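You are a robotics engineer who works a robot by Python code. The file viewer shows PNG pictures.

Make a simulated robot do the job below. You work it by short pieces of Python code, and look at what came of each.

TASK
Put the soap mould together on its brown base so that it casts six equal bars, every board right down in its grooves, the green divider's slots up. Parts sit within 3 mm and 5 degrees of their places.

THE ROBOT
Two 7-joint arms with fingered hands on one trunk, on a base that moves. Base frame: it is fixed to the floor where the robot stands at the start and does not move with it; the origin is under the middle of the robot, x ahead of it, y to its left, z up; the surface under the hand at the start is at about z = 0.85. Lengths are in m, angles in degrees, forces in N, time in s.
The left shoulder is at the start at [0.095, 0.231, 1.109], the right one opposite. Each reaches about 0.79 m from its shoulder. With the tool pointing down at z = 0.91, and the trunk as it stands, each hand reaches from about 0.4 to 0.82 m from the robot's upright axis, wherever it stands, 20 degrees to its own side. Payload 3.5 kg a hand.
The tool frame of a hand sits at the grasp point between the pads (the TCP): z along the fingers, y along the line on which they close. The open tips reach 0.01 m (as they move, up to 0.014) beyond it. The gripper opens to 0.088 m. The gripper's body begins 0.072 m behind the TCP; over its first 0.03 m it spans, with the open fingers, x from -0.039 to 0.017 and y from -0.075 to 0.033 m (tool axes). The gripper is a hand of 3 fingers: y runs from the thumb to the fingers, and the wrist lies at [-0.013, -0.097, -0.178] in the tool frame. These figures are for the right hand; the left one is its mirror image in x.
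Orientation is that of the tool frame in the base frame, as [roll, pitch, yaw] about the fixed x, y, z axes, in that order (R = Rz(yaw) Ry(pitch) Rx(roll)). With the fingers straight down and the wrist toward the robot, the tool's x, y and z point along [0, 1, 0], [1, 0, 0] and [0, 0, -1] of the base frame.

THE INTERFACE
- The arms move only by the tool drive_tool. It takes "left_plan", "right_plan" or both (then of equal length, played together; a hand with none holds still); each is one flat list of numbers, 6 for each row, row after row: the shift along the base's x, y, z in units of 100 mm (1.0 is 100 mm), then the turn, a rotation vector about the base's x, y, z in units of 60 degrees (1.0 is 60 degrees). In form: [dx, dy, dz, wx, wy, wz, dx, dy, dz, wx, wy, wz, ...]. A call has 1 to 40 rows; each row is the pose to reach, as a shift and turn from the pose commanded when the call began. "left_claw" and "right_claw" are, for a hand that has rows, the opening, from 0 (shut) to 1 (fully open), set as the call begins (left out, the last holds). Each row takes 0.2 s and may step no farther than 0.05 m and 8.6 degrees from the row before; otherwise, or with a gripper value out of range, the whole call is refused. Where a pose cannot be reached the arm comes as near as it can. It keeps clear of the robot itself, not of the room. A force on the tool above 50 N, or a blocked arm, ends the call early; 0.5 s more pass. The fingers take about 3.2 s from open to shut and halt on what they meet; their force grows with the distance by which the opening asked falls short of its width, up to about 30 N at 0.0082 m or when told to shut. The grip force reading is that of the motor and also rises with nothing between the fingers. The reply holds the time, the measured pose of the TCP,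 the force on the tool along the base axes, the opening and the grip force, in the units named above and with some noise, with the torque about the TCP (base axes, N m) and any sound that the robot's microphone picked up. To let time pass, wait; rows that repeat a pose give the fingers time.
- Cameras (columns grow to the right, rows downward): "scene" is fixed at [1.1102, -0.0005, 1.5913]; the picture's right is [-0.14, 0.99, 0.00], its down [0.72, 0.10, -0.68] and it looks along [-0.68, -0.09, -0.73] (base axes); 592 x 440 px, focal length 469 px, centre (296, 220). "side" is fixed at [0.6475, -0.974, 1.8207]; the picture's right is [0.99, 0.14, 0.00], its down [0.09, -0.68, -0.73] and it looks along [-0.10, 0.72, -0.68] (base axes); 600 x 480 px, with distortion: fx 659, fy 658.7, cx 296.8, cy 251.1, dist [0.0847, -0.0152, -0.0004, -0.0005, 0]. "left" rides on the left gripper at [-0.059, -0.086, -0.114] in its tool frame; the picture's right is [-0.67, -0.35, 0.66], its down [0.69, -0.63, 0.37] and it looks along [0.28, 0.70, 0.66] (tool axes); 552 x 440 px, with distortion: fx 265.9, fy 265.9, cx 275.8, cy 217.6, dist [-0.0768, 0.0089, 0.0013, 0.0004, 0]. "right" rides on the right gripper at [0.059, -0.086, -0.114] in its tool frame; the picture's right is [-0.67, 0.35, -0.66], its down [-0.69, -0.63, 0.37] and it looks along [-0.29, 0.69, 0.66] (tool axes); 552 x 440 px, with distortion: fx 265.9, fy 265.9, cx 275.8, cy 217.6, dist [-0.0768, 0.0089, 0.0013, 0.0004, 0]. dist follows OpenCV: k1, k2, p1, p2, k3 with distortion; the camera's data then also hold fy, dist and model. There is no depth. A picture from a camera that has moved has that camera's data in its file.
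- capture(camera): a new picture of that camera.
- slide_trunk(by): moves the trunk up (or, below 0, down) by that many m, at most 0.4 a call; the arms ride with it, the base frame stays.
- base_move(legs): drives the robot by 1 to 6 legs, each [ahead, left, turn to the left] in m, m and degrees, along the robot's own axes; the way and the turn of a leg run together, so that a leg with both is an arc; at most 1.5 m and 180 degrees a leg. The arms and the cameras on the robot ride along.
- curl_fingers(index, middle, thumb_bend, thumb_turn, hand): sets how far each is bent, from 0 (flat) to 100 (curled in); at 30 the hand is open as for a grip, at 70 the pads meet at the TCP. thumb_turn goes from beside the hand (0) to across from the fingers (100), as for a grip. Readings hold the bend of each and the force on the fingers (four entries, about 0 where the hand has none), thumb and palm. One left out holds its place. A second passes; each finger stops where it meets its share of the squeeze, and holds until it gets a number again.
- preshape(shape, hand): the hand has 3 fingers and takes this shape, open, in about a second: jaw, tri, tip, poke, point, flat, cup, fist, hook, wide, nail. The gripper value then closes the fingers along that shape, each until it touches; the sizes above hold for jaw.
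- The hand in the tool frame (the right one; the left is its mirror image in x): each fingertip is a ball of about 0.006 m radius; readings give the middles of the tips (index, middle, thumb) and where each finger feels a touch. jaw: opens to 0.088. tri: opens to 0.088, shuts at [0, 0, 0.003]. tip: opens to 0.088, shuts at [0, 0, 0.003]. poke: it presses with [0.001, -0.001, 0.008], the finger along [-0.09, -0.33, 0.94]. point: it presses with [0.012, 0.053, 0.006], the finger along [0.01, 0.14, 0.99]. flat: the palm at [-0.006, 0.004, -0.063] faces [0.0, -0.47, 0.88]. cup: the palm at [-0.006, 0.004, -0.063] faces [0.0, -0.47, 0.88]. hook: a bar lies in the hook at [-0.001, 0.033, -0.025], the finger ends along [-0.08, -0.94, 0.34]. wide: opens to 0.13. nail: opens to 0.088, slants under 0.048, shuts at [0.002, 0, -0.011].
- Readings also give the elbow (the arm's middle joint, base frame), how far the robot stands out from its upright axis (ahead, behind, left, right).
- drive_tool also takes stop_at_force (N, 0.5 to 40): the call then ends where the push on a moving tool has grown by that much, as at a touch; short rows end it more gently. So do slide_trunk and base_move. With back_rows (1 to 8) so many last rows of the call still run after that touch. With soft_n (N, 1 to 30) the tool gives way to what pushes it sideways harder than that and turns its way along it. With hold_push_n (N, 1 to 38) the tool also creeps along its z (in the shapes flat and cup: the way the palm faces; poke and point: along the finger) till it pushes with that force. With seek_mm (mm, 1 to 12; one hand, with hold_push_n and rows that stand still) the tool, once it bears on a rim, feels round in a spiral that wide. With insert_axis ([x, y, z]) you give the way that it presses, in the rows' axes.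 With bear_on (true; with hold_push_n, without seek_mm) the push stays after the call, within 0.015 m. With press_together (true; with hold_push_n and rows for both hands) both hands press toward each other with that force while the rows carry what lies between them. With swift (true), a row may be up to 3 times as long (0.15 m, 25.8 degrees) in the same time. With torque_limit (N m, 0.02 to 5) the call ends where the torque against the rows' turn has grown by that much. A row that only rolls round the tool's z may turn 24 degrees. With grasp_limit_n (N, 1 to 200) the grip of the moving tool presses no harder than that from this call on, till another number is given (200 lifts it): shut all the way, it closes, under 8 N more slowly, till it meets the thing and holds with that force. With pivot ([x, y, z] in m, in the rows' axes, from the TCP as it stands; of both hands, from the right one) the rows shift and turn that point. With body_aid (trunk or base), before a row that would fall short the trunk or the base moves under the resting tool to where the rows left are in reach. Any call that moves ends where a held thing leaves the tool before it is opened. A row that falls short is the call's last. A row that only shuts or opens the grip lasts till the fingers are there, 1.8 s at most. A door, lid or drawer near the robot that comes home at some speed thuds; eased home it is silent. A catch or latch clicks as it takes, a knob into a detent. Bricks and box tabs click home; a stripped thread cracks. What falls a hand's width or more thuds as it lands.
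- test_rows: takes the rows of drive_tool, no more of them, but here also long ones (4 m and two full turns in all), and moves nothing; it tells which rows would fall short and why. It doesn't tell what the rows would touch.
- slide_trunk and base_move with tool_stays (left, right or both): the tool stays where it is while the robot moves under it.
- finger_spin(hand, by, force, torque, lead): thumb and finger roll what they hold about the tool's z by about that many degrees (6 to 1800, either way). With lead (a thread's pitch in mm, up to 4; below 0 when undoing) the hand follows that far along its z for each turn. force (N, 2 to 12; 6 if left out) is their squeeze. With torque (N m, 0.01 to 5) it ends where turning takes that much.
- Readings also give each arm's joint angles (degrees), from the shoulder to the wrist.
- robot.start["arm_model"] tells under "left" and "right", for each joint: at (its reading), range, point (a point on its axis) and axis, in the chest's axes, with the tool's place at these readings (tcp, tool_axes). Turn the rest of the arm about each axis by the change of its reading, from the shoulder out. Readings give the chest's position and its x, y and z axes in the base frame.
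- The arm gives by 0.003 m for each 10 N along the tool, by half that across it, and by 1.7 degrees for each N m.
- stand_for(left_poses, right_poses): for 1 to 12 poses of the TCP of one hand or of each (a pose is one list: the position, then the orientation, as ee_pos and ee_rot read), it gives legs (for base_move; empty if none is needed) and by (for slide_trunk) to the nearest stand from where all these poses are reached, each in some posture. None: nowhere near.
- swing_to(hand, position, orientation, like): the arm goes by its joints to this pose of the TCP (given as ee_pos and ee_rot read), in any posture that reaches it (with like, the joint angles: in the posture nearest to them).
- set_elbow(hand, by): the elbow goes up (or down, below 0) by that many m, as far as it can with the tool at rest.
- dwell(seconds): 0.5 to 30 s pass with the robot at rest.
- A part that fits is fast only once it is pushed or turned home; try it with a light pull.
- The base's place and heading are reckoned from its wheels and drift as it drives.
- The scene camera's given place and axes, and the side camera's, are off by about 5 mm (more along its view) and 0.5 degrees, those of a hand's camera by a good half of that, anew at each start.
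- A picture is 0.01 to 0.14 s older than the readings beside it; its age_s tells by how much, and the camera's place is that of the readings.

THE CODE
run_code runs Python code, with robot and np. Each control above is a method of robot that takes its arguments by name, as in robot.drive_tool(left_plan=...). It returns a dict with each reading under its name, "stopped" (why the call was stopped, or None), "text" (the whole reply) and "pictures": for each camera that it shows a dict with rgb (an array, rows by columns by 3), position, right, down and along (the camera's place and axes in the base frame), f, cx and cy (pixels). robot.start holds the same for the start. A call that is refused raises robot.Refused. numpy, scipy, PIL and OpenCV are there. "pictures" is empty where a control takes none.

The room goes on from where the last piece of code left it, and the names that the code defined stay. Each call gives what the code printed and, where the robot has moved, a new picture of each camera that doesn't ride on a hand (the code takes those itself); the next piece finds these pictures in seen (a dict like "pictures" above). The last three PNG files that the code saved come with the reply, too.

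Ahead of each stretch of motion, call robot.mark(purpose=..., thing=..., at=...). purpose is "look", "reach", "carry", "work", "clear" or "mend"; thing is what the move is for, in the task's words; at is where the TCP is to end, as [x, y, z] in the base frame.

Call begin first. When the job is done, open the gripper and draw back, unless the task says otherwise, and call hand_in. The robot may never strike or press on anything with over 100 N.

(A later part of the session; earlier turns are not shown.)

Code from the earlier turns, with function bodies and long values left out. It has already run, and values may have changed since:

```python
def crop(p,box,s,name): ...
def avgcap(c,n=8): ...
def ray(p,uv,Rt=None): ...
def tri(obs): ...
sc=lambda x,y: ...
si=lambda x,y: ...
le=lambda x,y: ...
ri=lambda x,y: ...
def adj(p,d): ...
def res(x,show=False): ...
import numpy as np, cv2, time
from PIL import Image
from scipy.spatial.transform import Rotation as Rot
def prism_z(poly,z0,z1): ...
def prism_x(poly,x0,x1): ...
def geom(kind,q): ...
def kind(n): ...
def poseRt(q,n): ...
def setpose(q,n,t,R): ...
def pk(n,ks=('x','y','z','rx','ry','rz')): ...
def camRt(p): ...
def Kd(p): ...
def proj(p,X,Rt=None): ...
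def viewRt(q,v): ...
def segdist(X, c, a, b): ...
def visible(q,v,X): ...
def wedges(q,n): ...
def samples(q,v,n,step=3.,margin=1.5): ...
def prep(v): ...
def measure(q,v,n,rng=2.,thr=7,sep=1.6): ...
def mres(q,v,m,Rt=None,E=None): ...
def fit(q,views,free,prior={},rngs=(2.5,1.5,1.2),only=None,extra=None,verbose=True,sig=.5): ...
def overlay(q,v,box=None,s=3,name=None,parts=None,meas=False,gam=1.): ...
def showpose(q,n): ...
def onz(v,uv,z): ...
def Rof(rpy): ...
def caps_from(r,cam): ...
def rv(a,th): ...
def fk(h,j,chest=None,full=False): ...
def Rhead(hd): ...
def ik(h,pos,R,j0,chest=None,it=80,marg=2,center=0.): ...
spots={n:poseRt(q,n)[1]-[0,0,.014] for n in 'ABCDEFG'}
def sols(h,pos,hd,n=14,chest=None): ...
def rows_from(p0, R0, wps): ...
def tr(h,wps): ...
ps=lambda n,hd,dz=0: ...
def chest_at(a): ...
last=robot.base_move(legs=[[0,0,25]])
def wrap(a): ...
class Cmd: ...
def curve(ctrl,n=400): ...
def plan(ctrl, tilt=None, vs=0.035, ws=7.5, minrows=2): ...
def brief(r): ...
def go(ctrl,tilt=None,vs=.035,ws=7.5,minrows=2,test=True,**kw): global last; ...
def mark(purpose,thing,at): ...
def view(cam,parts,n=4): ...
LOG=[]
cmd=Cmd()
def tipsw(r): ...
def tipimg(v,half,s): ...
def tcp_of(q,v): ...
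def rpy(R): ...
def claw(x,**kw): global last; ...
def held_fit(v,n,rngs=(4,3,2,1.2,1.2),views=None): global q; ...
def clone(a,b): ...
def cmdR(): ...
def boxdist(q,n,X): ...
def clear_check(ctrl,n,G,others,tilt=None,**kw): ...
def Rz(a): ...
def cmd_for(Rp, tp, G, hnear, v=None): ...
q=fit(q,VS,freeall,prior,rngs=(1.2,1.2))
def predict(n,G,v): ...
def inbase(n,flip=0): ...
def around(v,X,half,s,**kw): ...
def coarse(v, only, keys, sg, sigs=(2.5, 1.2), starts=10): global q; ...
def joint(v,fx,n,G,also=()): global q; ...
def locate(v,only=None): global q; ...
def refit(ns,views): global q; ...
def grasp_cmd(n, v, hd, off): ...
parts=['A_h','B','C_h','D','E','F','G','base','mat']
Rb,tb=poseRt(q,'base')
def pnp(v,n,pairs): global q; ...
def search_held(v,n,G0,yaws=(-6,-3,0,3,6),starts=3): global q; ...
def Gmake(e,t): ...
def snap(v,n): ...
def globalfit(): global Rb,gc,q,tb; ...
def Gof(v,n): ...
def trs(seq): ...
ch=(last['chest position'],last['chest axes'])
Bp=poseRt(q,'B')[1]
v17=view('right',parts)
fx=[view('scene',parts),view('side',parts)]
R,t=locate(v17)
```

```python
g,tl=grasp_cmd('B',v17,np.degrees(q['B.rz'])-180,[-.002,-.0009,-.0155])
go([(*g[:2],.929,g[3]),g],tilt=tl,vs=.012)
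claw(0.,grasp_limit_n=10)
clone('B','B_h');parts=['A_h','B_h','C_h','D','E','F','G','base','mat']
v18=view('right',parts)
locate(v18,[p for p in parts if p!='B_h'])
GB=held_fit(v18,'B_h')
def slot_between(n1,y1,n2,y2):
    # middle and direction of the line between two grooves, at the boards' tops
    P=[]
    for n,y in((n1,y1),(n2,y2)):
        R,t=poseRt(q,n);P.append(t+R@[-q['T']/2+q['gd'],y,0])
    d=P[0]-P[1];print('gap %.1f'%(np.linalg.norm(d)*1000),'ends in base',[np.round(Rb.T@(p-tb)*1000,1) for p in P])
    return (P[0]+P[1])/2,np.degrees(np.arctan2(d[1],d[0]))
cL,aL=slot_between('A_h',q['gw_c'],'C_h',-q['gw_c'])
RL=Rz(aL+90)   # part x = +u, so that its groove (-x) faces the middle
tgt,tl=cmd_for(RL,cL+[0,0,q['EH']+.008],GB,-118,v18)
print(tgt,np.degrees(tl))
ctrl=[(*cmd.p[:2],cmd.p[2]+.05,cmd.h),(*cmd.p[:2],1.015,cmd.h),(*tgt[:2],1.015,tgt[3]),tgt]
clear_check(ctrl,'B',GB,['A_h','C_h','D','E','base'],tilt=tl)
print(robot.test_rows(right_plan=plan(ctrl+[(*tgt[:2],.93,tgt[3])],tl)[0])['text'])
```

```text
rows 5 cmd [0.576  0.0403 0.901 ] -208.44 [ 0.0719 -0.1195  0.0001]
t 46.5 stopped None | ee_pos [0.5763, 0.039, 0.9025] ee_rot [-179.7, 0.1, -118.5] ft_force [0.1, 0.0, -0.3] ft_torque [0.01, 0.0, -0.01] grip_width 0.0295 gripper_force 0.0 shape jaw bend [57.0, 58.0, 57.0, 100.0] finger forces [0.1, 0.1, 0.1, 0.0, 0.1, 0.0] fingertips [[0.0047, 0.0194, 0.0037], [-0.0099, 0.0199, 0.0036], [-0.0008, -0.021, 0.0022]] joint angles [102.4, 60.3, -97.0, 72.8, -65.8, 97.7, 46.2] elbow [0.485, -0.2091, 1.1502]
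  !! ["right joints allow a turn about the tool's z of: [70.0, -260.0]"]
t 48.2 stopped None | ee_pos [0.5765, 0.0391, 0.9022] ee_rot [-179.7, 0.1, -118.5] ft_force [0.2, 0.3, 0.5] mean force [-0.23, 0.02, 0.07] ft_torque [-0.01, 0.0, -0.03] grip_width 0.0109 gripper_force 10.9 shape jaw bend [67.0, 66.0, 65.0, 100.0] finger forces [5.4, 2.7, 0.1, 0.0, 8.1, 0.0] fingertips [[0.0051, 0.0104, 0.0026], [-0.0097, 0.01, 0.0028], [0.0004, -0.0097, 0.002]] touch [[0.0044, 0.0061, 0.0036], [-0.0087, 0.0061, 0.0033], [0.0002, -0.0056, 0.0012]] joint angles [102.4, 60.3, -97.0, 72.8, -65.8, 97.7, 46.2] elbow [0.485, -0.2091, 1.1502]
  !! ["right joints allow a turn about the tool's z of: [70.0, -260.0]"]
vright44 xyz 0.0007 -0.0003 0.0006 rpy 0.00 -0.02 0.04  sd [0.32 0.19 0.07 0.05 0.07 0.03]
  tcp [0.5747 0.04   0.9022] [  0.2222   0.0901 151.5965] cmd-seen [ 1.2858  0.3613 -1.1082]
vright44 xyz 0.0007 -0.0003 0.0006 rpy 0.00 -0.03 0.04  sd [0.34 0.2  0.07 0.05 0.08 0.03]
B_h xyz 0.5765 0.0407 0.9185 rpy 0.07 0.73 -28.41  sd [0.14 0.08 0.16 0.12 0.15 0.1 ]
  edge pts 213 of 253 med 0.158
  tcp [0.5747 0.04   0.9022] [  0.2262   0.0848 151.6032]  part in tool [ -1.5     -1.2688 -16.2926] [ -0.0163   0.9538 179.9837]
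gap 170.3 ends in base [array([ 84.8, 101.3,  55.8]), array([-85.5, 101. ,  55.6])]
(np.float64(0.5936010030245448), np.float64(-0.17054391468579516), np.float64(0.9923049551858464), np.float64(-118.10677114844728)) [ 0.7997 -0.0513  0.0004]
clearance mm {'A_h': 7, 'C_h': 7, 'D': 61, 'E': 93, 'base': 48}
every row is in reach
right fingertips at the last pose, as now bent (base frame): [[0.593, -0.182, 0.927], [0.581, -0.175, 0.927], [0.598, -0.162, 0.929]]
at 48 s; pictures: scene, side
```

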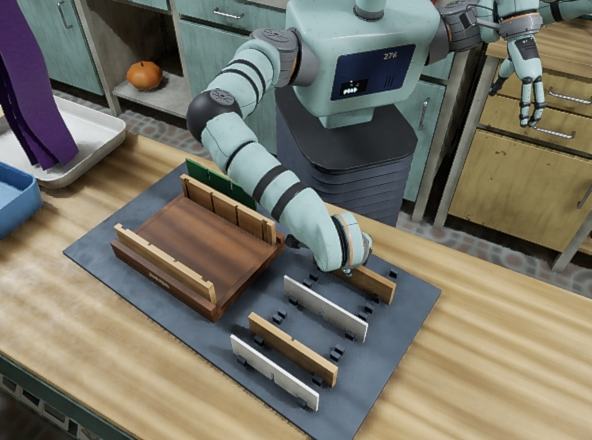

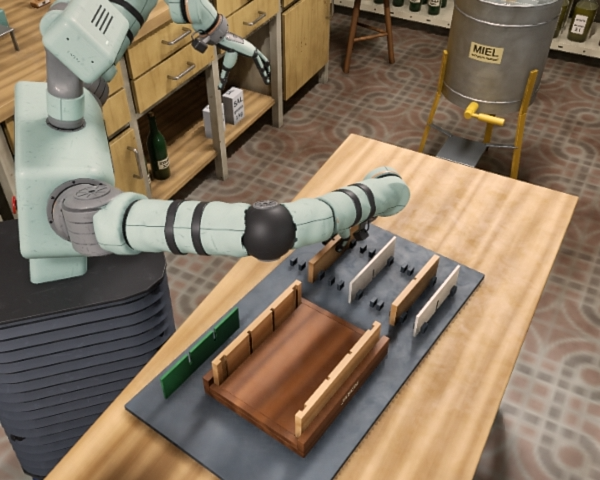

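```python
mark('carry','first end board',cL+[0,0,-.016])
go(ctrl,tilt=tl)
v19=view('right',parts);fx=[view('scene',parts),view('side',parts)]
GB=search_held(v19,'B_h',GB,yaws=(-2,0,2),starts=2)
GB=joint(v19,fx,'B_h',GB,also=['A_h','C_h'])
cL,aL=slot_between('A_h',q['gw_c'],'C_h',-q['gw_c'])
overlay(q,v19,(0,0,470,440),2.6,'a.png',gam=.7);
```

```text
rows 17 cmd [ 0.5936 -0.1705  0.9923] -118.11 [ 0.7997 -0.0513  0.0004]
t 52.0 stopped None | ee_pos [0.5935, -0.1715, 0.9914] ee_rot [-179.2, 0.3, -28.0] ft_force [-0.1, 0.6, -0.9] ft_torque [-0.01, 0.02, -0.03] grip_width 0.0109 gripper_force 10.1 shape jaw bend [67.0, 67.0, 65.0, 100.0] finger forces [5.4, 2.9, 0.1, 0.1, 8.2, 0.0] fingertips [[0.0051, 0.0104, 0.0026], [-0.0102, 0.0105, 0.0035], [0.0007, -0.0102, 0.0021]] touch [[0.0064, 0.0061, 0.0027], [-0.0092, 0.0059, 0.0034], [0.0015, -0.0065, 0.0019]] joint angles [135.6, 74.7, -132.8, 90.9, -113.1, 132.5, -61.5] elbow [0.425, -0.2749, 1.2575]
  !! ["right joints allow a turn about the tool's z of: [200.0, -140.0]"]
score 0.6936405020866337
hand cam only:
  B_h in base: top [  2.1 100.4 117.1] bottom [  1.9 100.6  61.5] ends [-81.7 102.8  61.8] [85.5 98.4 61.3] rpy [ 0.18 -0.13 88.49]
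vright45 xyz 0.0002 0.0009 0.0006 rpy -0.00 0.05 -0.05  sd [0.17 0.12 0.07 0.03 0.03 0.02]
fixed cams only: [0.18, 0.19, 0.17]
  B_h in base: top [  2.1 100.8 117.7] bottom [  2.1 101.1  62.1] ends [-81.6 103.   62.2] [85.7 99.2 62. ] rpy [ 0.08 -0.38 88.71]
joint:
  B_h in base: top [  2.1 100.8 117.6] bottom [  2.1 100.8  62. ] ends [-81.5 102.7  62. ] [85.7 98.9 62. ] rpy [-0.   -0.05 88.68]
vright45 xyz 0.0001 0.0006 0.0004 rpy -0.03 0.07 -0.09  sd [0.19 0.16 0.08 0.03 0.04 0.03]
B_h xyz 0.5934 -0.1708 1.0081 rpy -0.00 -0.05 60.49  sd [0.11 0.1  0.11 0.08 0.11 0.06]
  A_h in base: top [85.8  0.4 55.8] bottom [ 85.7   0.5 -11.6] ends [ 85.7 118.8 -11.3] [  85.7 -117.8  -11.8] rpy [0.11 0.1  0.  ]
  C_h in base: top [-85.8  -0.   56. ] bottom [-86.2  -0.1 -11.4] ends [ -85.8 -118.4  -11.3] [-86.6 118.2 -11.5] rpy [   0.05   -0.3  -179.8 ]
  res [('right', 'A_h', 128, 0.16), ('right', 'B_h', 224, 0.13), ('right', 'C_h', 66, 0.14), ('right', 'base', 327, 0.33), ('scene', 'A_h', 88, 0.04), ('scene', 'B_h', 68, 0.08), ('scene', 'C_h', 69, 0.12), ('scene', 'base', 245, 0.12), ('side', 'A_h', 95, 0.06), ('side', 'B_h', 88, 0.11), ('side', 'C_h', 135, 0.05), ('side', 'base', 286, 0.23)]
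  tcp [ 0.5937 -0.1725  0.9914] [   0.882     0.4304 -117.8988]  part in tool [ -1.2398  -1.6653 -16.6129] [ -0.4556   0.8244 178.388 ]
gap 170.3 ends in base [array([ 85. , 101.2,  56. ]), array([-85.4, 100.9,  55.9])]
at 52 s; pictures: scene, side, a.png
```

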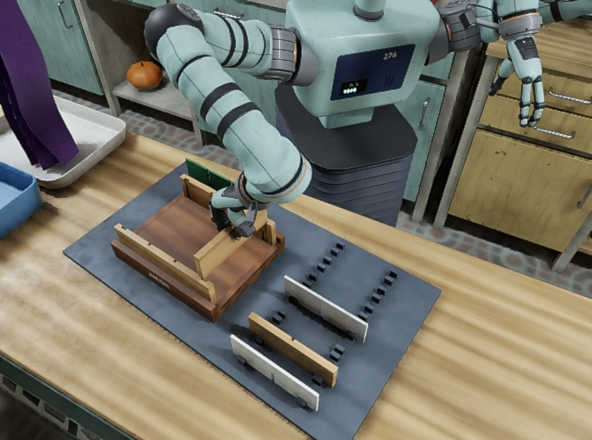

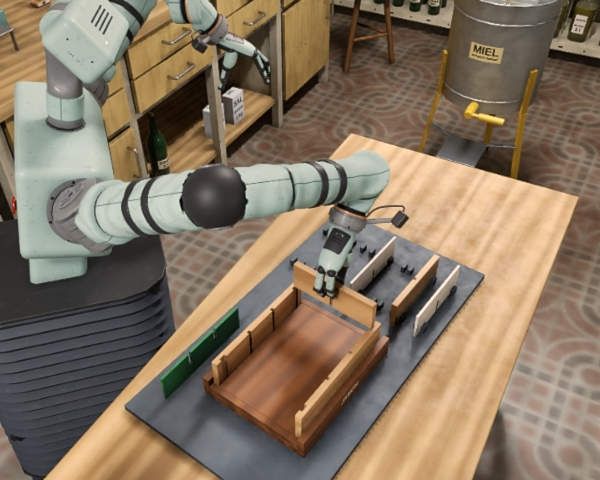

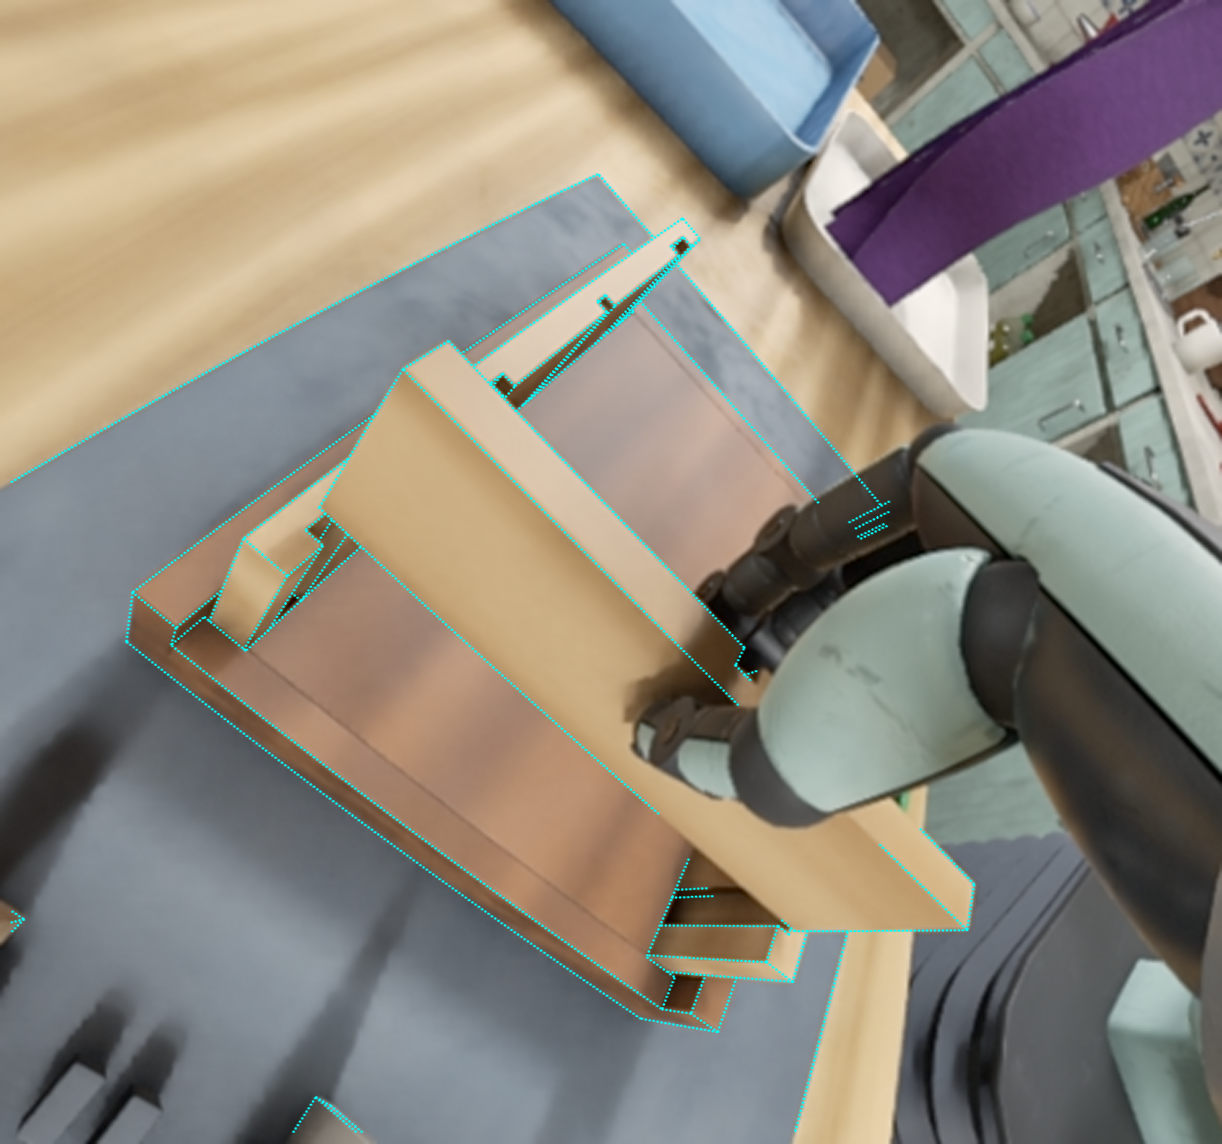

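```python
RL=Rz(aL+90)
t1,tl=cmd_for(RL,cL+[0,0,q['EH']+.002],GB,-118,v19)
go([t1],tilt=tl,vs=.006)
v20=view('right',parts);fx=[view('scene',parts),view('side',parts)]
GB=joint(v20,fx,'B_h',GB)
```

```text
rows 3 cmd [ 0.5918 -0.1692  0.9882] -116.67 [ 0.7546 -0.0529  0.0003]
t 53.0 stopped None | ee_pos [0.5901, -0.1708, 0.9873] ee_rot [-179.3, 0.4, -26.7] ft_force [0.2, 0.2, -1.3] ft_torque [-0.02, 0.03, -0.02] grip_width 0.0109 gripper_force 10.5 shape jaw bend [67.0, 67.0, 65.0, 100.0] finger forces [5.4, 2.9, 0.0, 0.1, 8.2, 0.0] fingertips [[0.0051, 0.0104, 0.0026], [-0.0102, 0.0105, 0.0035], [0.0007, -0.0102, 0.0021]] touch [[0.0055, 0.0054, 0.0032], [-0.0087, 0.0069, 0.0031], [0.0009, -0.0062, 0.0017]] joint angles [135.3, 74.9, -132.4, 92.1, -113.2, 131.7, -61.1] elbow [0.425, -0.2749, 1.2575]
  !! ["right joints allow a turn about the tool's z of: [200.0, -140.0]"]
hand cam only:
  B_h in base: top [ -0.5 100.8 113.8] bottom [ -0.8 100.9  58.2] ends [-84.4 101.3  58.7] [ 82.8 100.5  57.8] rpy [ 0.32 -0.07 89.72]
vright48 xyz -0.0000 -0.0008 0.0005 rpy -0.04 0.01 -0.09  sd [0.17 0.12 0.07 0.03 0.04 0.03]
fixed cams only: [0.19, 0.19, 0.17]
  B_h in base: top [ -0.5 101.2 114.4] bottom [ -0.6 101.5  58.8] ends [-84.3 101.5  58.9] [ 83.  101.4  58.7] rpy [ 0.08 -0.32 89.95]
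joint:
  B_h in base: top [ -0.7 101.2 114.2] bottom [ -0.7 101.2  58.6] ends [-84.4 101.3  58.7] [ 82.9 101.   58.6] rpy [ 0.06  0.03 89.93]
vright48 xyz -0.0000 -0.0008 0.0005 rpy -0.04 0.01 -0.09  sd [0.15 0.12 0.07 0.03 0.03 0.03]
B_h xyz 0.5912 -0.1691 1.0047 rpy 0.06 0.03 61.73  sd [0.09 0.09 0.1  0.08 0.11 0.06]
  res [('right', 'B_h', 226, 0.13), ('right', 'base', 320, 0.3), ('scene', 'B_h', 66, 0.08), ('scene', 'base', 244, 0.12), ('side', 'B_h', 88, 0.14), ('side', 'base', 285, 0.23)]
  tcp [ 0.5915 -0.1709  0.988 ] [   0.8351    0.4564 -116.6536]  part in tool [ -1.2156  -1.6649 -16.6146] [ -0.4183   0.8534 178.3834]
at 53 s; pictures: scene, side
```

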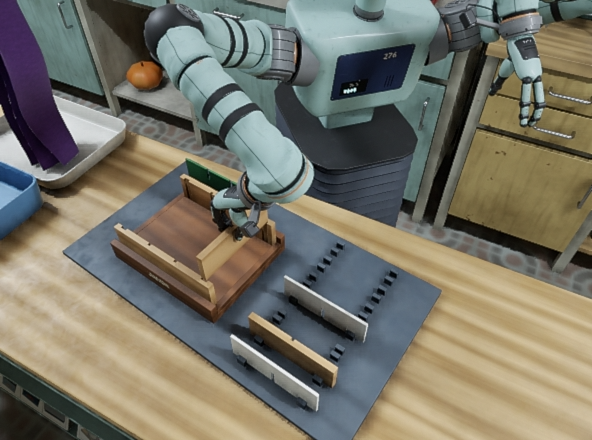

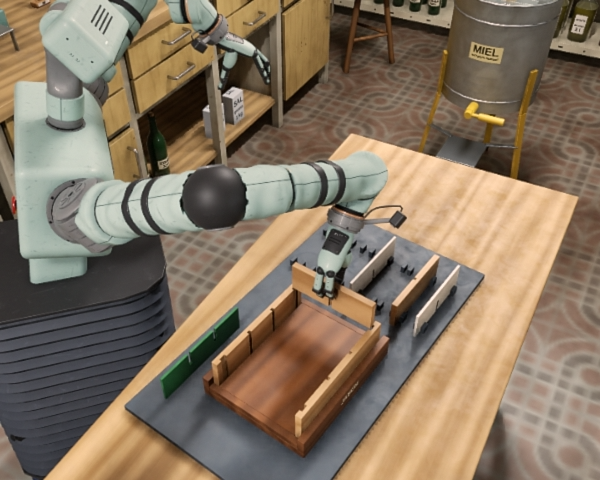

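```python
t1,tl=cmd_for(RL,cL+[0,0,q['EH']-.010],GB,-118,v20)
go([t1],vs=.005,stop_at_force=4)
v21=view('right',parts);fx=[view('scene',parts),view('side',parts)]
GB=joint(v21,fx,'B_h',GB)
```

```text
rows 5 cmd [ 0.5921 -0.1695  0.9755] -116.47 [ 0.7546 -0.0529  0.0003]
t 54.3 stopped None | ee_pos [0.5921, -0.1695, 0.9754] ee_rot [-179.2, 0.4, -26.7] ft_force [-0.7, -0.6, -1.2] ft_torque [0.03, 0.02, 0.01] grip_width 0.0093 gripper_force 9.5 shape jaw bend [68.0, 67.0, 66.0, 100.0] finger forces [4.9, 2.9, 0.0, 0.1, 7.7, 0.1] fingertips [[0.0051, 0.0104, 0.0026], [-0.0102, 0.0105, 0.0035], [0.0, -0.0105, 0.0015]] touch [[0.004, 0.0063, 0.0027], [-0.0093, 0.0064, 0.0021], [-0.0004, -0.0067, 0.002]] joint angles [133.1, 74.9, -131.4, 92.2, -112.8, 129.9, -59.3] elbow [0.4302, -0.2771, 1.25]
  !! ["right joints allow a turn about the tool's z of: [200.0, -140.0]"]
hand cam only:
  B_h in base: top [  0.4 101.5 101.5] bottom [ -0.2 100.4  45.9] ends [-83.9 100.1  46.9] [ 83.4 100.6  45. ] rpy [ 0.65  1.17 90.19]
vright51 xyz 0.0004 -0.0004 -0.0002 rpy -0.12 0.04 -0.14  sd [0.15 0.11 0.06 0.03 0.03 0.02]
fixed cams only: [0.21, 0.2, 0.21]
  B_h in base: top [  0.1 101.9 102. ] bottom [ -0.3 100.7  46.4] ends [-84.  100.2  47.1] [ 83.3 101.3  45.8] rpy [ 0.46  1.19 90.4 ]
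joint:
  B_h in base: top [  0.2 101.8 101.9] bottom [ -0.2 100.6  46.3] ends [-83.8 100.   46.9] [ 83.5 101.2  45.8] rpy [ 0.39  1.27 90.41]
vright51 xyz 0.0004 -0.0004 -0.0002 rpy -0.12 0.04 -0.14  sd [0.14 0.11 0.06 0.02 0.03 0.02]
B_h xyz 0.5923 -0.1689 0.9924 rpy 0.39 1.27 62.22  sd [0.09 0.09 0.1  0.08 0.13 0.06]
  res [('right', 'B_h', 216, 0.13), ('right', 'base', 354, 0.41), ('scene', 'B_h', 58, 0.07), ('scene', 'base', 244, 0.12), ('side', 'B_h', 81, 0.15), ('side', 'base', 260, 0.25)]
  tcp [ 0.5925 -0.1712  0.9761] [   0.8058    0.4957 -116.7029]  part in tool [ -1.3489  -2.1222 -16.2673] [ -0.1207   2.0675 178.9073]
at 54 s; pictures: scene, side
```

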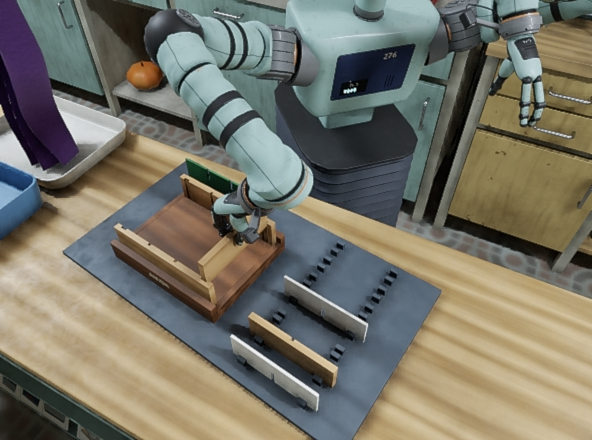

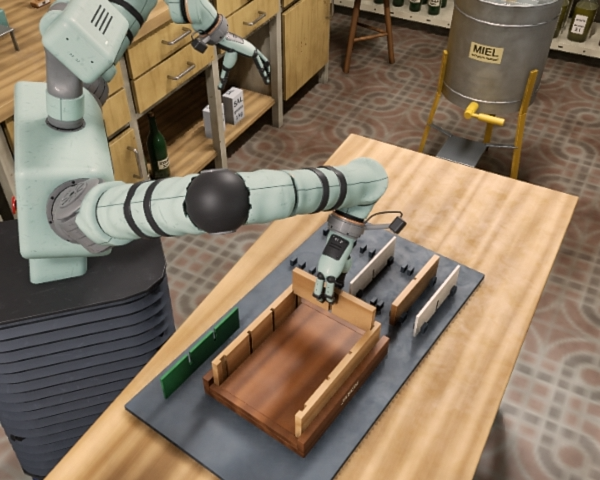

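```python
t1,tl=cmd_for(RL,np.r_[cL[:2],tb[2]+q['EH']-.002],GB,-118,v21)
plan.tfrac=.4
go([t1],tilt=(tl+cmd.tilt)/2,vs=.005,stop_at_force=7)
plan.tfrac=1
v22=view('right',parts);fx=[view('scene',parts),view('side',parts)]
GB=joint(v22,fx,'B_h',GB,also=['A_h','C_h'])
```

```text
rows 12 cmd [ 0.5917 -0.1697  0.9271] -116.76 [ 1.3856  0.1568 -0.0031]
t 57.0 stopped None | ee_pos [0.5914, -0.1715, 0.9291] ee_rot [-178.2, -0.2, -26.8] ft_force [1.7, 0.3, 4.1] ft_torque [-0.03, -0.01, -0.01] grip_width 0.0091 gripper_force 9.7 shape jaw bend [68.0, 68.0, 66.0, 100.0] finger forces [5.4, 3.2, 0.0, 0.0, 8.6, 0.1] fingertips [[0.0052, 0.0085, 0.0029], [-0.0096, 0.009, 0.003], [-0.0002, -0.0108, 0.0024]] touch [[0.0044, 0.0054, 0.003], [-0.0087, 0.005, 0.0026], [-0.0002, -0.0049, 0.0021]] joint angles [125.0, 75.6, -127.2, 94.4, -111.4, 121.9, -51.1] elbow [0.4386, -0.2804, 1.2288]
  !! ["right joints allow a turn about the tool's z of: [190.0, -150.0]"]
hand cam only:
  B_h in base: top [-0.  99.8 54.8] bottom [-0.7 99.3 -0.7] ends [-84.3  99.9   0.2] [82.9 98.8 -1.7] rpy [ 0.68  0.43 89.64]
vright54 xyz -0.0001 -0.0006 -0.0002 rpy -0.03 0.05 -0.07  sd [0.1  0.08 0.05 0.02 0.03 0.02]
fixed cams only: [0.82, 0.48, 0.2]
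  B_h in base: top [ -0.9 100.6  56.2] bottom [ -1.1 100.5   0.6] ends [-84.7 100.3   0.9] [ 82.6 100.7   0.3] rpy [ 0.19  0.14 90.16]
joint:
  B_h in base: top [ -0.8 100.9  55.8] bottom [ -0.9 100.5   0.2] ends [-84.6 100.4   0.4] [ 82.7 100.6  -0. ] rpy [ 0.13  0.37 90.09]
vright54 xyz 0.0001 0.0000 -0.0004 rpy 0.05 -0.00 -0.06  sd [0.17 0.12 0.07 0.03 0.04 0.03]
B_h xyz 0.5909 -0.1693 0.9462 rpy 0.13 0.37 61.90  sd [0.13 0.12 0.13 0.12 0.08 0.09]
  A_h in base: top [85.7  0.6 55.6] bottom [ 85.6   0.4 -11.8] ends [ 85.6 118.7 -12.1] [  85.7 -117.9  -11.5] rpy [-0.15  0.07  0.03]
  C_h in base: top [-86.1   0.3  55.7] bottom [-86.2   0.4 -11.6] ends [ -85.8 -117.9  -11.7] [-86.7 118.7 -11.5] rpy [  -0.05   -0.16 -179.8 ]
  res [('right', 'A_h', 208, 0.21), ('right', 'B_h', 205, 0.09), ('right', 'C_h', 119, 0.15), ('right', 'base', 328, 0.22), ('scene', 'A_h', 89, 0.08), ('scene', 'B_h', 46, 0.18), ('scene', 'C_h', 51, 0.15), ('scene', 'base', 214, 0.11), ('side', 'A_h', 96, 0.08), ('side', 'B_h', 59, 0.12), ('side', 'C_h', 128, 0.08), ('side', 'base', 252, 0.26)]
  tcp [ 0.5912 -0.1712  0.9293] [   1.7268   -0.0441 -116.5953]  part in tool [ -1.0683  -2.0963 -16.8502] [  0.1307   2.098  178.4914]
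at 57 s; pictures: scene, side
```

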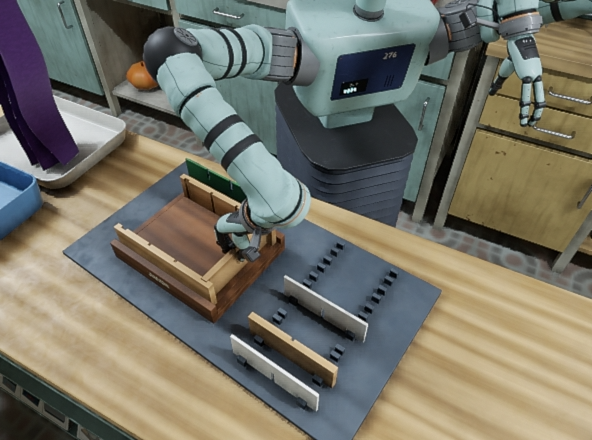

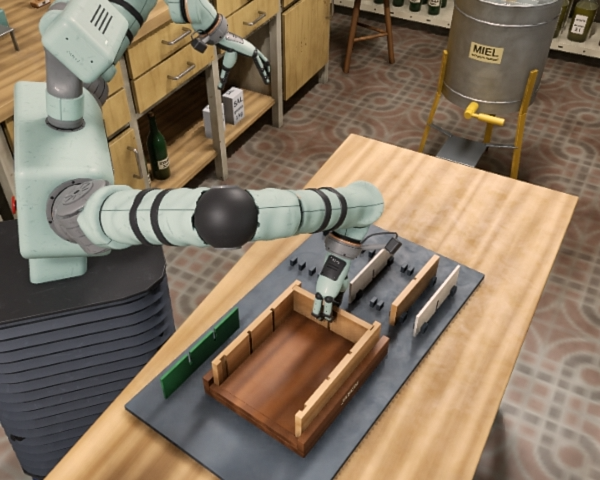

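```python
mark('clear','first end board',cmd.p+[0,0,.05])
claw(.33)
Ep=poseRt(q,'E')[1]
mark('reach','second end board',Ep+[0,0,-.016])
go([(*cmd.p[:2],.972,cmd.h),(*cmd.p[:2],.99,cmd.h),(*Ep[:2],.985,-28.4),(*Ep[:2],Ep[2]+.022,-28.4)],tilt=[0,0,0])
v23=view('right',parts);fx=[view('scene',parts),view('side',parts)]
refit(['A_h','C_h','B_h'],fx)
R,t=locate(v23);print('E in tool',R.T@(Ep-t)*1000)
overlay(q,v23,None,2,'a.png');
```

```text
t 59.5 stopped None | ee_pos [0.5918, -0.1702, 0.9296] ee_rot [-178.3, -0.1, -26.8] ft_force [0.3, 1.1, 0.1] mean force [-0.1, 0.01, 0.28] ft_torque [-0.01, 0.0, -0.02] grip_width 0.0278 gripper_force 0.1 shape jaw bend [57.0, 57.0, 57.0, 100.0] finger forces [0.0, 0.1, 0.0, 0.0, 0.1, 0.1] fingertips [[0.0046, 0.0199, 0.0041], [-0.0099, 0.0202, 0.0028], [0.0006, -0.021, 0.0014]] joint angles [125.2, 75.6, -127.3, 94.4, -111.4, 122.1, -51.3] elbow [0.4385, -0.2773, 1.2295]
  !! ["right joints allow a turn about the tool's z of: [190.0, -150.0]"]
rows 16 cmd [ 0.7434 -0.05    0.9402] -28.4 [0. 0. 0.]
t 63.2 stopped None | ee_pos [0.7415, -0.049, 0.9404] ee_rot [-179.7, 0.1, 61.7] ft_force [0.3, -0.2, 0.0] ft_torque [-0.03, -0.02, -0.02] grip_width 0.0275 gripper_force 0.1 shape jaw bend [57.0, 57.0, 57.0, 100.0] finger forces [0.0, 0.0, 0.0, 0.1, 0.0, 0.1] fingertips [[0.0046, 0.0199, 0.0041], [-0.0096, 0.0206, 0.003], [0.0006, -0.021, 0.0014]] joint angles [118.8, 63.9, -117.6, 80.1, -123.4, 80.9, -106.5] elbow [0.465, -0.2209, 1.2104]
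  !! ["right joints allow a turn about the tool's z of: [60.0, -60.0]"]
  A_h in base: top [85.8  0.3 55.8] bottom [ 85.3   0.3 -11.6] ends [ 85.2 118.6 -11.5] [  85.4 -118.   -11.6] rpy [0.03 0.42 0.05]
  C_h in base: top [-85.7  -0.   56.1] bottom [-86.2  -0.  -11.2] ends [ -85.9 -118.3  -11.3] [-86.5 118.3 -11.2] rpy [  -0.02   -0.43 -179.85]
  B_h in base: top [ -0.5 100.7  56. ] bottom [ -0.6 100.7   0.4] ends [-84.2 100.4   0.5] [ 83.1 101.    0.3] rpy [ 0.09  0.   90.22]
vright57 xyz -0.0002 0.0014 -0.0001 rpy 0.02 0.02 -0.05  sd [0.11 0.1  0.04 0.03 0.03 0.02]
  tcp [ 0.7422 -0.0498  0.941 ] [  0.3084   0.0361 -28.3099] cmd-seen [ 1.219  -0.2177 -0.7807]
E in tool [ 0.4008  1.299  22.7738]
at 63 s; pictures: scene, side, a.png
```

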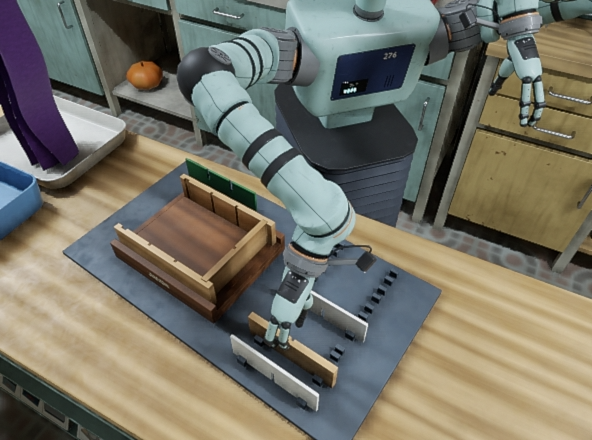

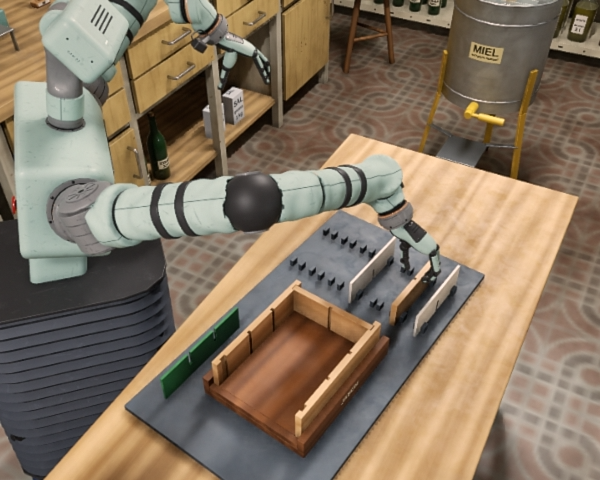

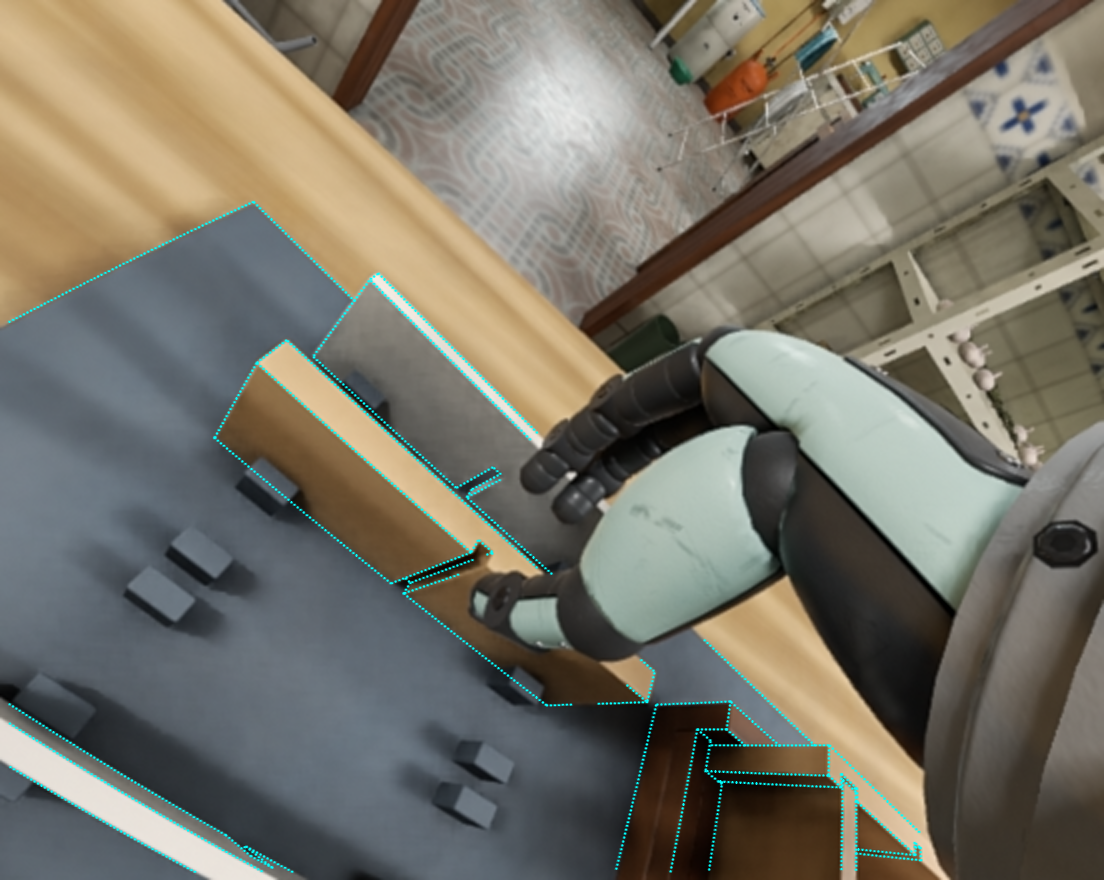

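```python
R,t=tcp_of(q,v23)
outs=[]
for v,half,s in((fx[1],36,9),(fx[0],36,9),(v23,81,4)):
    Rt=viewRt(q,v);c=proj(v,t+R@[0,.02,-.025],Rt)[0].astype(int);box=(c[0]-half,c[1]-half,c[0]+half,c[1]+half)
    o=overlay(q,v,box,s,gam=.6,parts=[])
    for x,col in((.009,(255,0,0)),(-.014,(0,0,255))):
        for y in(.03,.044):
            for z in np.arange(0,-.061,-.015):
                p=(proj(v,t+R@[x,y,z],Rt)[0]-box[:2])*s;cv2.circle(o,(int(p[0]),int(p[1])),4 if y>.04 else 2,col,-1)
    outs.append(o)
Image.fromarray(np.hstack(outs)).save('a.png')
```

```text
at 63 s; pictures: a.png
```

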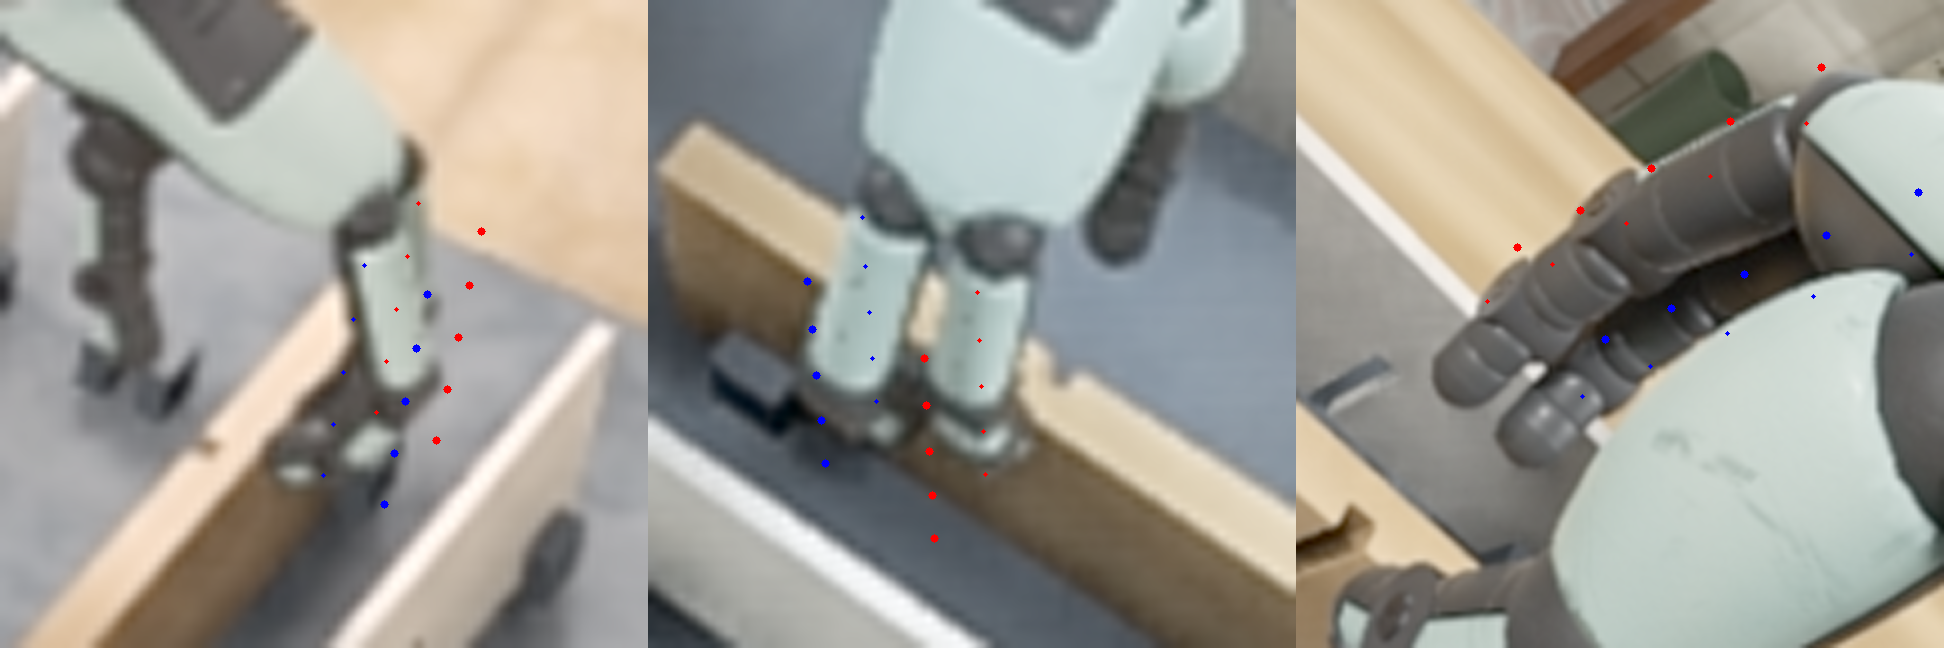

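```python
g,tl=grasp_cmd('E',v23,np.degrees(q['E.rz']),[.0002,-.0012,-.013])
go([(*g[:2],.929,g[3]),g],tilt=tl,vs=.010,right_claw=.25)
claw(0.,grasp_limit_n=10)
clone('E','E_h');parts=['A_h','B_h','C_h','D','E_h','F','G','base','mat']
v24=view('right',parts)
locate(v24,[p for p in parts if p!='E_h'])
GE=held_fit(v24,'E_h')
cR,aR=slot_between('A_h',-q['gw_c'],'C_h',q['gw_c'])
RR=Rz(aR-90)
tgt,tl=cmd_for(RR,cR+[0,0,q['EH']+.008],GE,-118,v24)
print(tgt,np.degrees(tl))
for hm in (-28,-50,-73,-100):
    mid=(cmd.p[:2]+np.array(tgt[:2]))/2
    ctrl=[(*cmd.p[:2],cmd.p[2]+.06,cmd.h),(*cmd.p[:2],1.012,cmd.h),(*mid,1.012,hm),(*tgt[:2],1.012,tgt[3]),tgt]
    print(hm,robot.test_rows(right_plan=plan(ctrl+[(*tgt[:2],.93,tgt[3])],tl)[0])['text'])
overlay(q,v24,(50,100,400,440),3,'a.png',gam=.7);
```

```text
rows 6 cmd [ 0.7456 -0.0509  0.9044] -28.5 [-0.3083  0.0366  0.0001]
t 64.6 stopped None | ee_pos [0.7448, -0.0522, 0.9047] ee_rot [179.9, -0.2, 61.5] ft_force [0.1, 0.1, -0.3] ft_torque [-0.01, -0.01, 0.01] grip_width 0.0205 gripper_force 0.1 shape jaw bend [60.0, 60.0, 60.0, 100.0] finger forces [0.1, 0.0, 0.0, 0.1, 0.0, 0.0] fingertips [[0.005, 0.0172, 0.0038], [-0.0093, 0.0174, 0.0044], [0.0004, -0.0174, 0.0022]] joint angles [114.4, 62.7, -117.3, 79.5, -125.1, 77.5, -102.1] elbow [0.471, -0.2153, 1.1966]
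  !! ["right joints allow a turn about the tool's z of: [60.0, -60.0]"]
t 65.9 stopped None | ee_pos [0.7473, -0.051, 0.9052] ee_rot [179.8, -0.1, 61.5] ft_force [0.1, -0.7, -0.3] mean force [0.14, 0.09, 0.36] ft_torque [0.01, -0.01, 0.0] grip_width 0.0089 gripper_force 9.9 shape jaw bend [68.0, 68.0, 65.0, 100.0] finger forces [5.3, 2.9, 0.0, 0.0, 8.6, 0.0] fingertips [[0.0052, 0.0081, 0.0025], [-0.009, 0.0093, 0.0024], [0.0, -0.0112, 0.0028]] touch [[0.0054, 0.0044, 0.0026], [-0.0093, 0.0046, 0.0034], [-0.0002, -0.0072, 0.0017]] joint angles [114.3, 62.6, -117.3, 79.5, -125.2, 77.4, -102.0] elbow [0.4718, -0.2131, 1.1945]
  !! ["right joints allow a turn about the tool's z of: [60.0, -60.0]"]
vright60 xyz -0.0002 -0.0006 -0.0000 rpy -0.09 0.05 0.04  sd [0.16 0.15 0.05 0.04 0.04 0.02]
  tcp [ 0.7464 -0.0506  0.9044] [ -0.0157  -0.0963 -28.5087] cmd-seen [-0.8261 -0.329  -0.0285]
vright60 xyz -0.0002 -0.0006 -0.0001 rpy -0.09 0.05 0.04  sd [0.16 0.15 0.05 0.04 0.04 0.02]
E_h xyz 0.7443 -0.0500 0.9187 rpy 0.01 1.12 -28.93  sd [0.11 0.07 0.11 0.11 0.16 0.09]
  edge pts 258 of 290 med 0.126
  tcp [ 0.7464 -0.0506  0.9044] [ -0.0155  -0.0938 -28.51  ]  part in tool [ -0.4352  -2.1781 -14.268 ] [-0.0856  1.135  -0.4192]
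gap 169.7 ends in base [array([  85. , -100.6,   55.7]), array([ -84.7, -100.9,   56.1])]
(np.float64(0.4949629895318152), np.float64(-0.35020724189044267), np.float64(0.9957011719394492), np.float64(-117.6628760783106)) [-1.4284  0.0199  0.0002]
-28 every row is in reach
right fingertips at the last pose, as now bent (base frame): [[0.495, -0.36, 0.928], [0.482, -0.354, 0.928], [0.5, -0.341, 0.928]]
-50 right hand would fall short: row 15, 16, 17, 18, 19, 20, 21 (row 15: joint 3, 5 at its end (1 is at the shoulder); short by 0.012 m and 4.0 degrees; another posture of the arm reaches the last pose; with body_aid the robot looks for a place from which the rows are in reach)
right fingertips at the last pose, as now bent (base frame): [[0.495, -0.36, 0.928], [0.482, -0.354, 0.928], [0.5, -0.341, 0.928]]
-73 right hand would fall short: row 14, 15, 16, 17, 18, 19 (row 14: joint 3, 5, 6 at its end (1 is at the shoulder); short by 0.007 m and 1.0 degrees; another posture of the arm reaches the last pose; with body_aid the robot looks for a place from which the rows are in reach)
right fingertips at the last pose, as now bent (base frame): [[0.495, -0.36, 0.928], [0.482, -0.354, 0.928], [0.5, -0.341, 0.928]]
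-100 right hand would fall short: row 17, 18, 19, 20 (row 17: joint 3, 6 at its end (1 is at the shoulder); short by 0.03 m and 3.0 degrees; another posture of the arm reaches the last pose; with body_aid the robot looks for a place from which the rows are in reach)
right fingertips at the last pose, as now bent (base frame): [[0.495, -0.36, 0.928], [0.482, -0.354, 0.928], [0.5, -0.341, 0.928]]
at 66 s; pictures: scene, side, a.png
```

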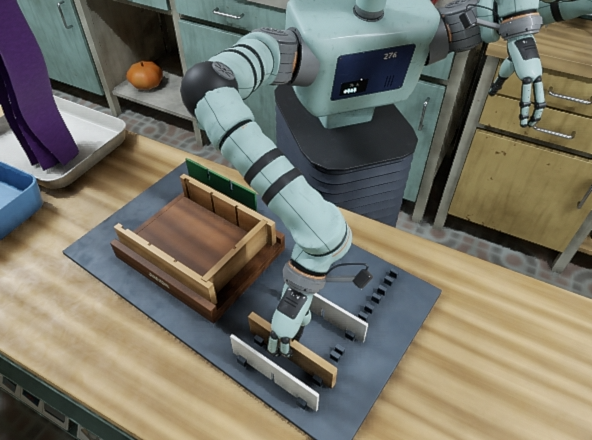

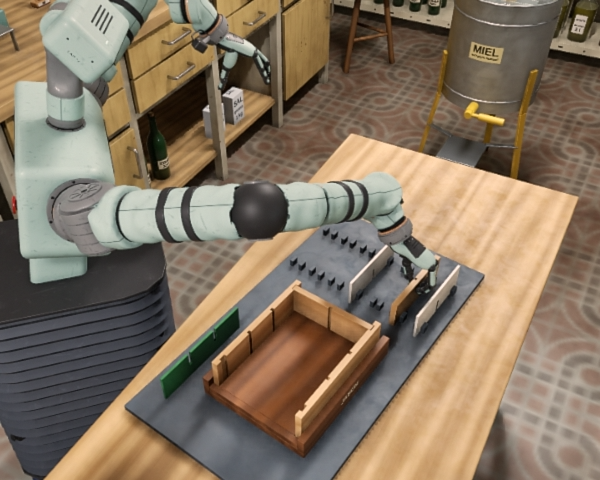

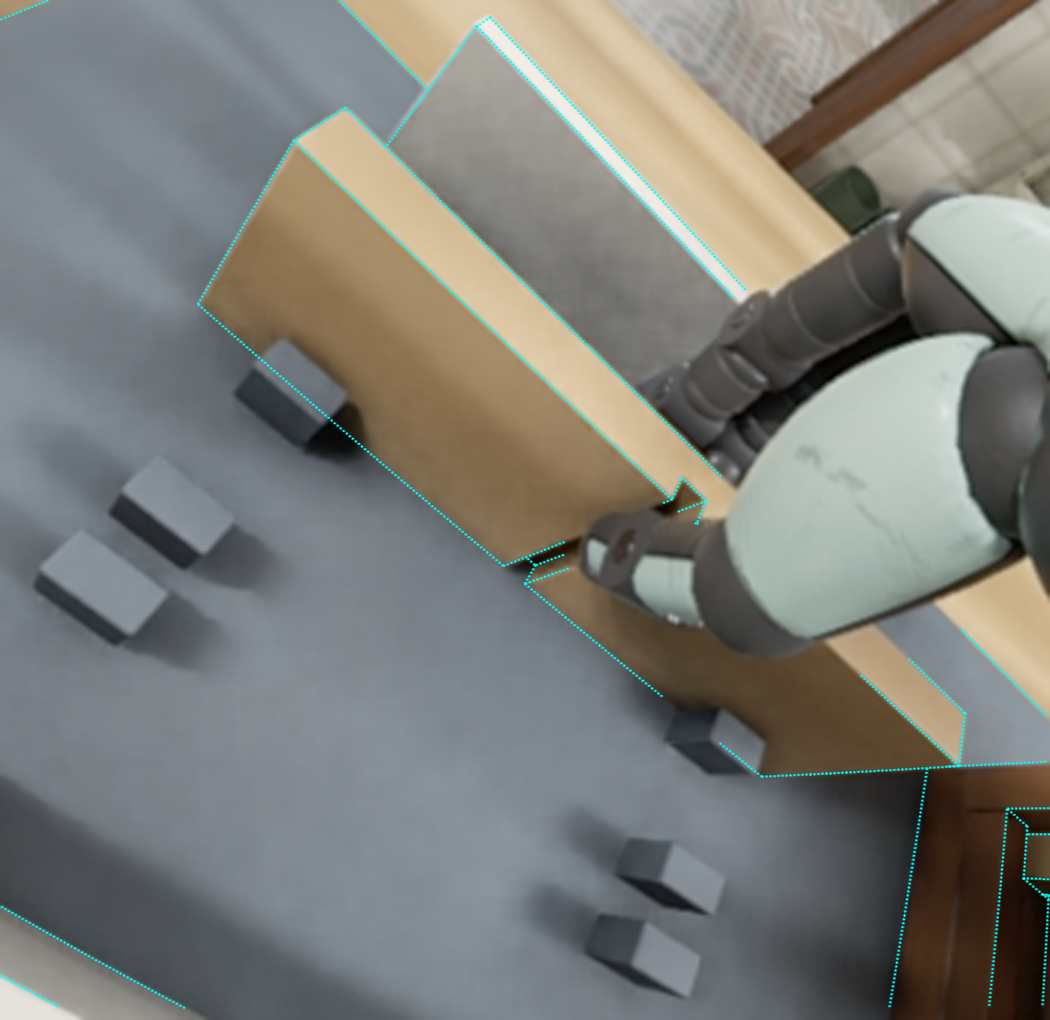

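```python
mark('carry','second end board',cR+[0,0,-.014])
p_before=np.array(last['right_ee_pos'])
last=robot.slide_trunk(by=.06);LOG.append(last);brief(last);print(last['chest position'],last['chest axes'],last['left_ee_pos'])
cmd.p=cmd.p+[0,0,.06]
for hm in (-28,-50,-73):
    mid=(cmd.p[:2]+np.array(tgt[:2]))/2
    ctrl=[(*cmd.p[:2],1.015,cmd.h),(*mid,1.015,hm),(*tgt[:2],1.012,tgt[3]),tgt]
    print(hm,robot.test_rows(right_plan=plan(ctrl+[(*tgt[:2],.93,tgt[3])],tl)[0])['text'].split('right fingertips')[0])
    clear_check(ctrl,'E',GE,['A_h','B_h','C_h','D','F','G'],tilt=tl)
trs([('mid',-60,.08),('endR',-118),('G',-208),('mid',-208),('D',-28),('mid',-118),('F',-28),('mid',-118)])
```

```text
t 67.2 stopped None | ee_pos [0.7473, -0.0504, 0.9634] ee_rot [179.8, -0.1, 61.4] ft_force [-0.6, 0.0, -0.2] ft_torque [0.03, 0.01, 0.03] grip_width 0.0079 gripper_force 10.1 shape jaw bend [68.0, 68.0, 65.0, 100.0] finger forces [5.7, 3.2, 0.1, 0.0, 9.8, 0.0] fingertips [[0.006, 0.0078, 0.0031], [-0.009, 0.0093, 0.0024], [0.0, -0.0112, 0.0028]] touch [[0.0049, 0.0041, 0.0025], [-0.009, 0.0042, 0.0028], [-0.0002, -0.0075, 0.002]] joint angles [106.5, 56.9, -114.9, 70.6, -123.0, 76.1, -105.5] elbow [0.4579, -0.2062, 1.2437]
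[0.0153, 0.0059, 1.1518] [[0.8966, 0.4206, -0.1388], [-0.4247, 0.9054, 0.0005], [0.1259, 0.0585, 0.9903]] [0.3487, 0.289, 1.1805]
-28 every row is in reach

clearance mm {'A_h': 8, 'B_h': 26, 'C_h': 8, 'D': 82, 'F': 40, 'G': 75}
-50 every row is in reach

clearance mm {'A_h': 8, 'B_h': 26, 'C_h': 8, 'D': 86, 'F': 40, 'G': 75}
-73 every row is in reach

clearance mm {'A_h': 8, 'B_h': 27, 'C_h': 8, 'D': 84, 'F': 40, 'G': 75}
[('mid', -60, 0.08), ('endR', -118), ('G', -208), ('mid', -208), ('D', -28), ('mid', -118), ('F', -28), ('mid', -118)] 
   every row is in reach
at 67 s; pictures: scene, side
```

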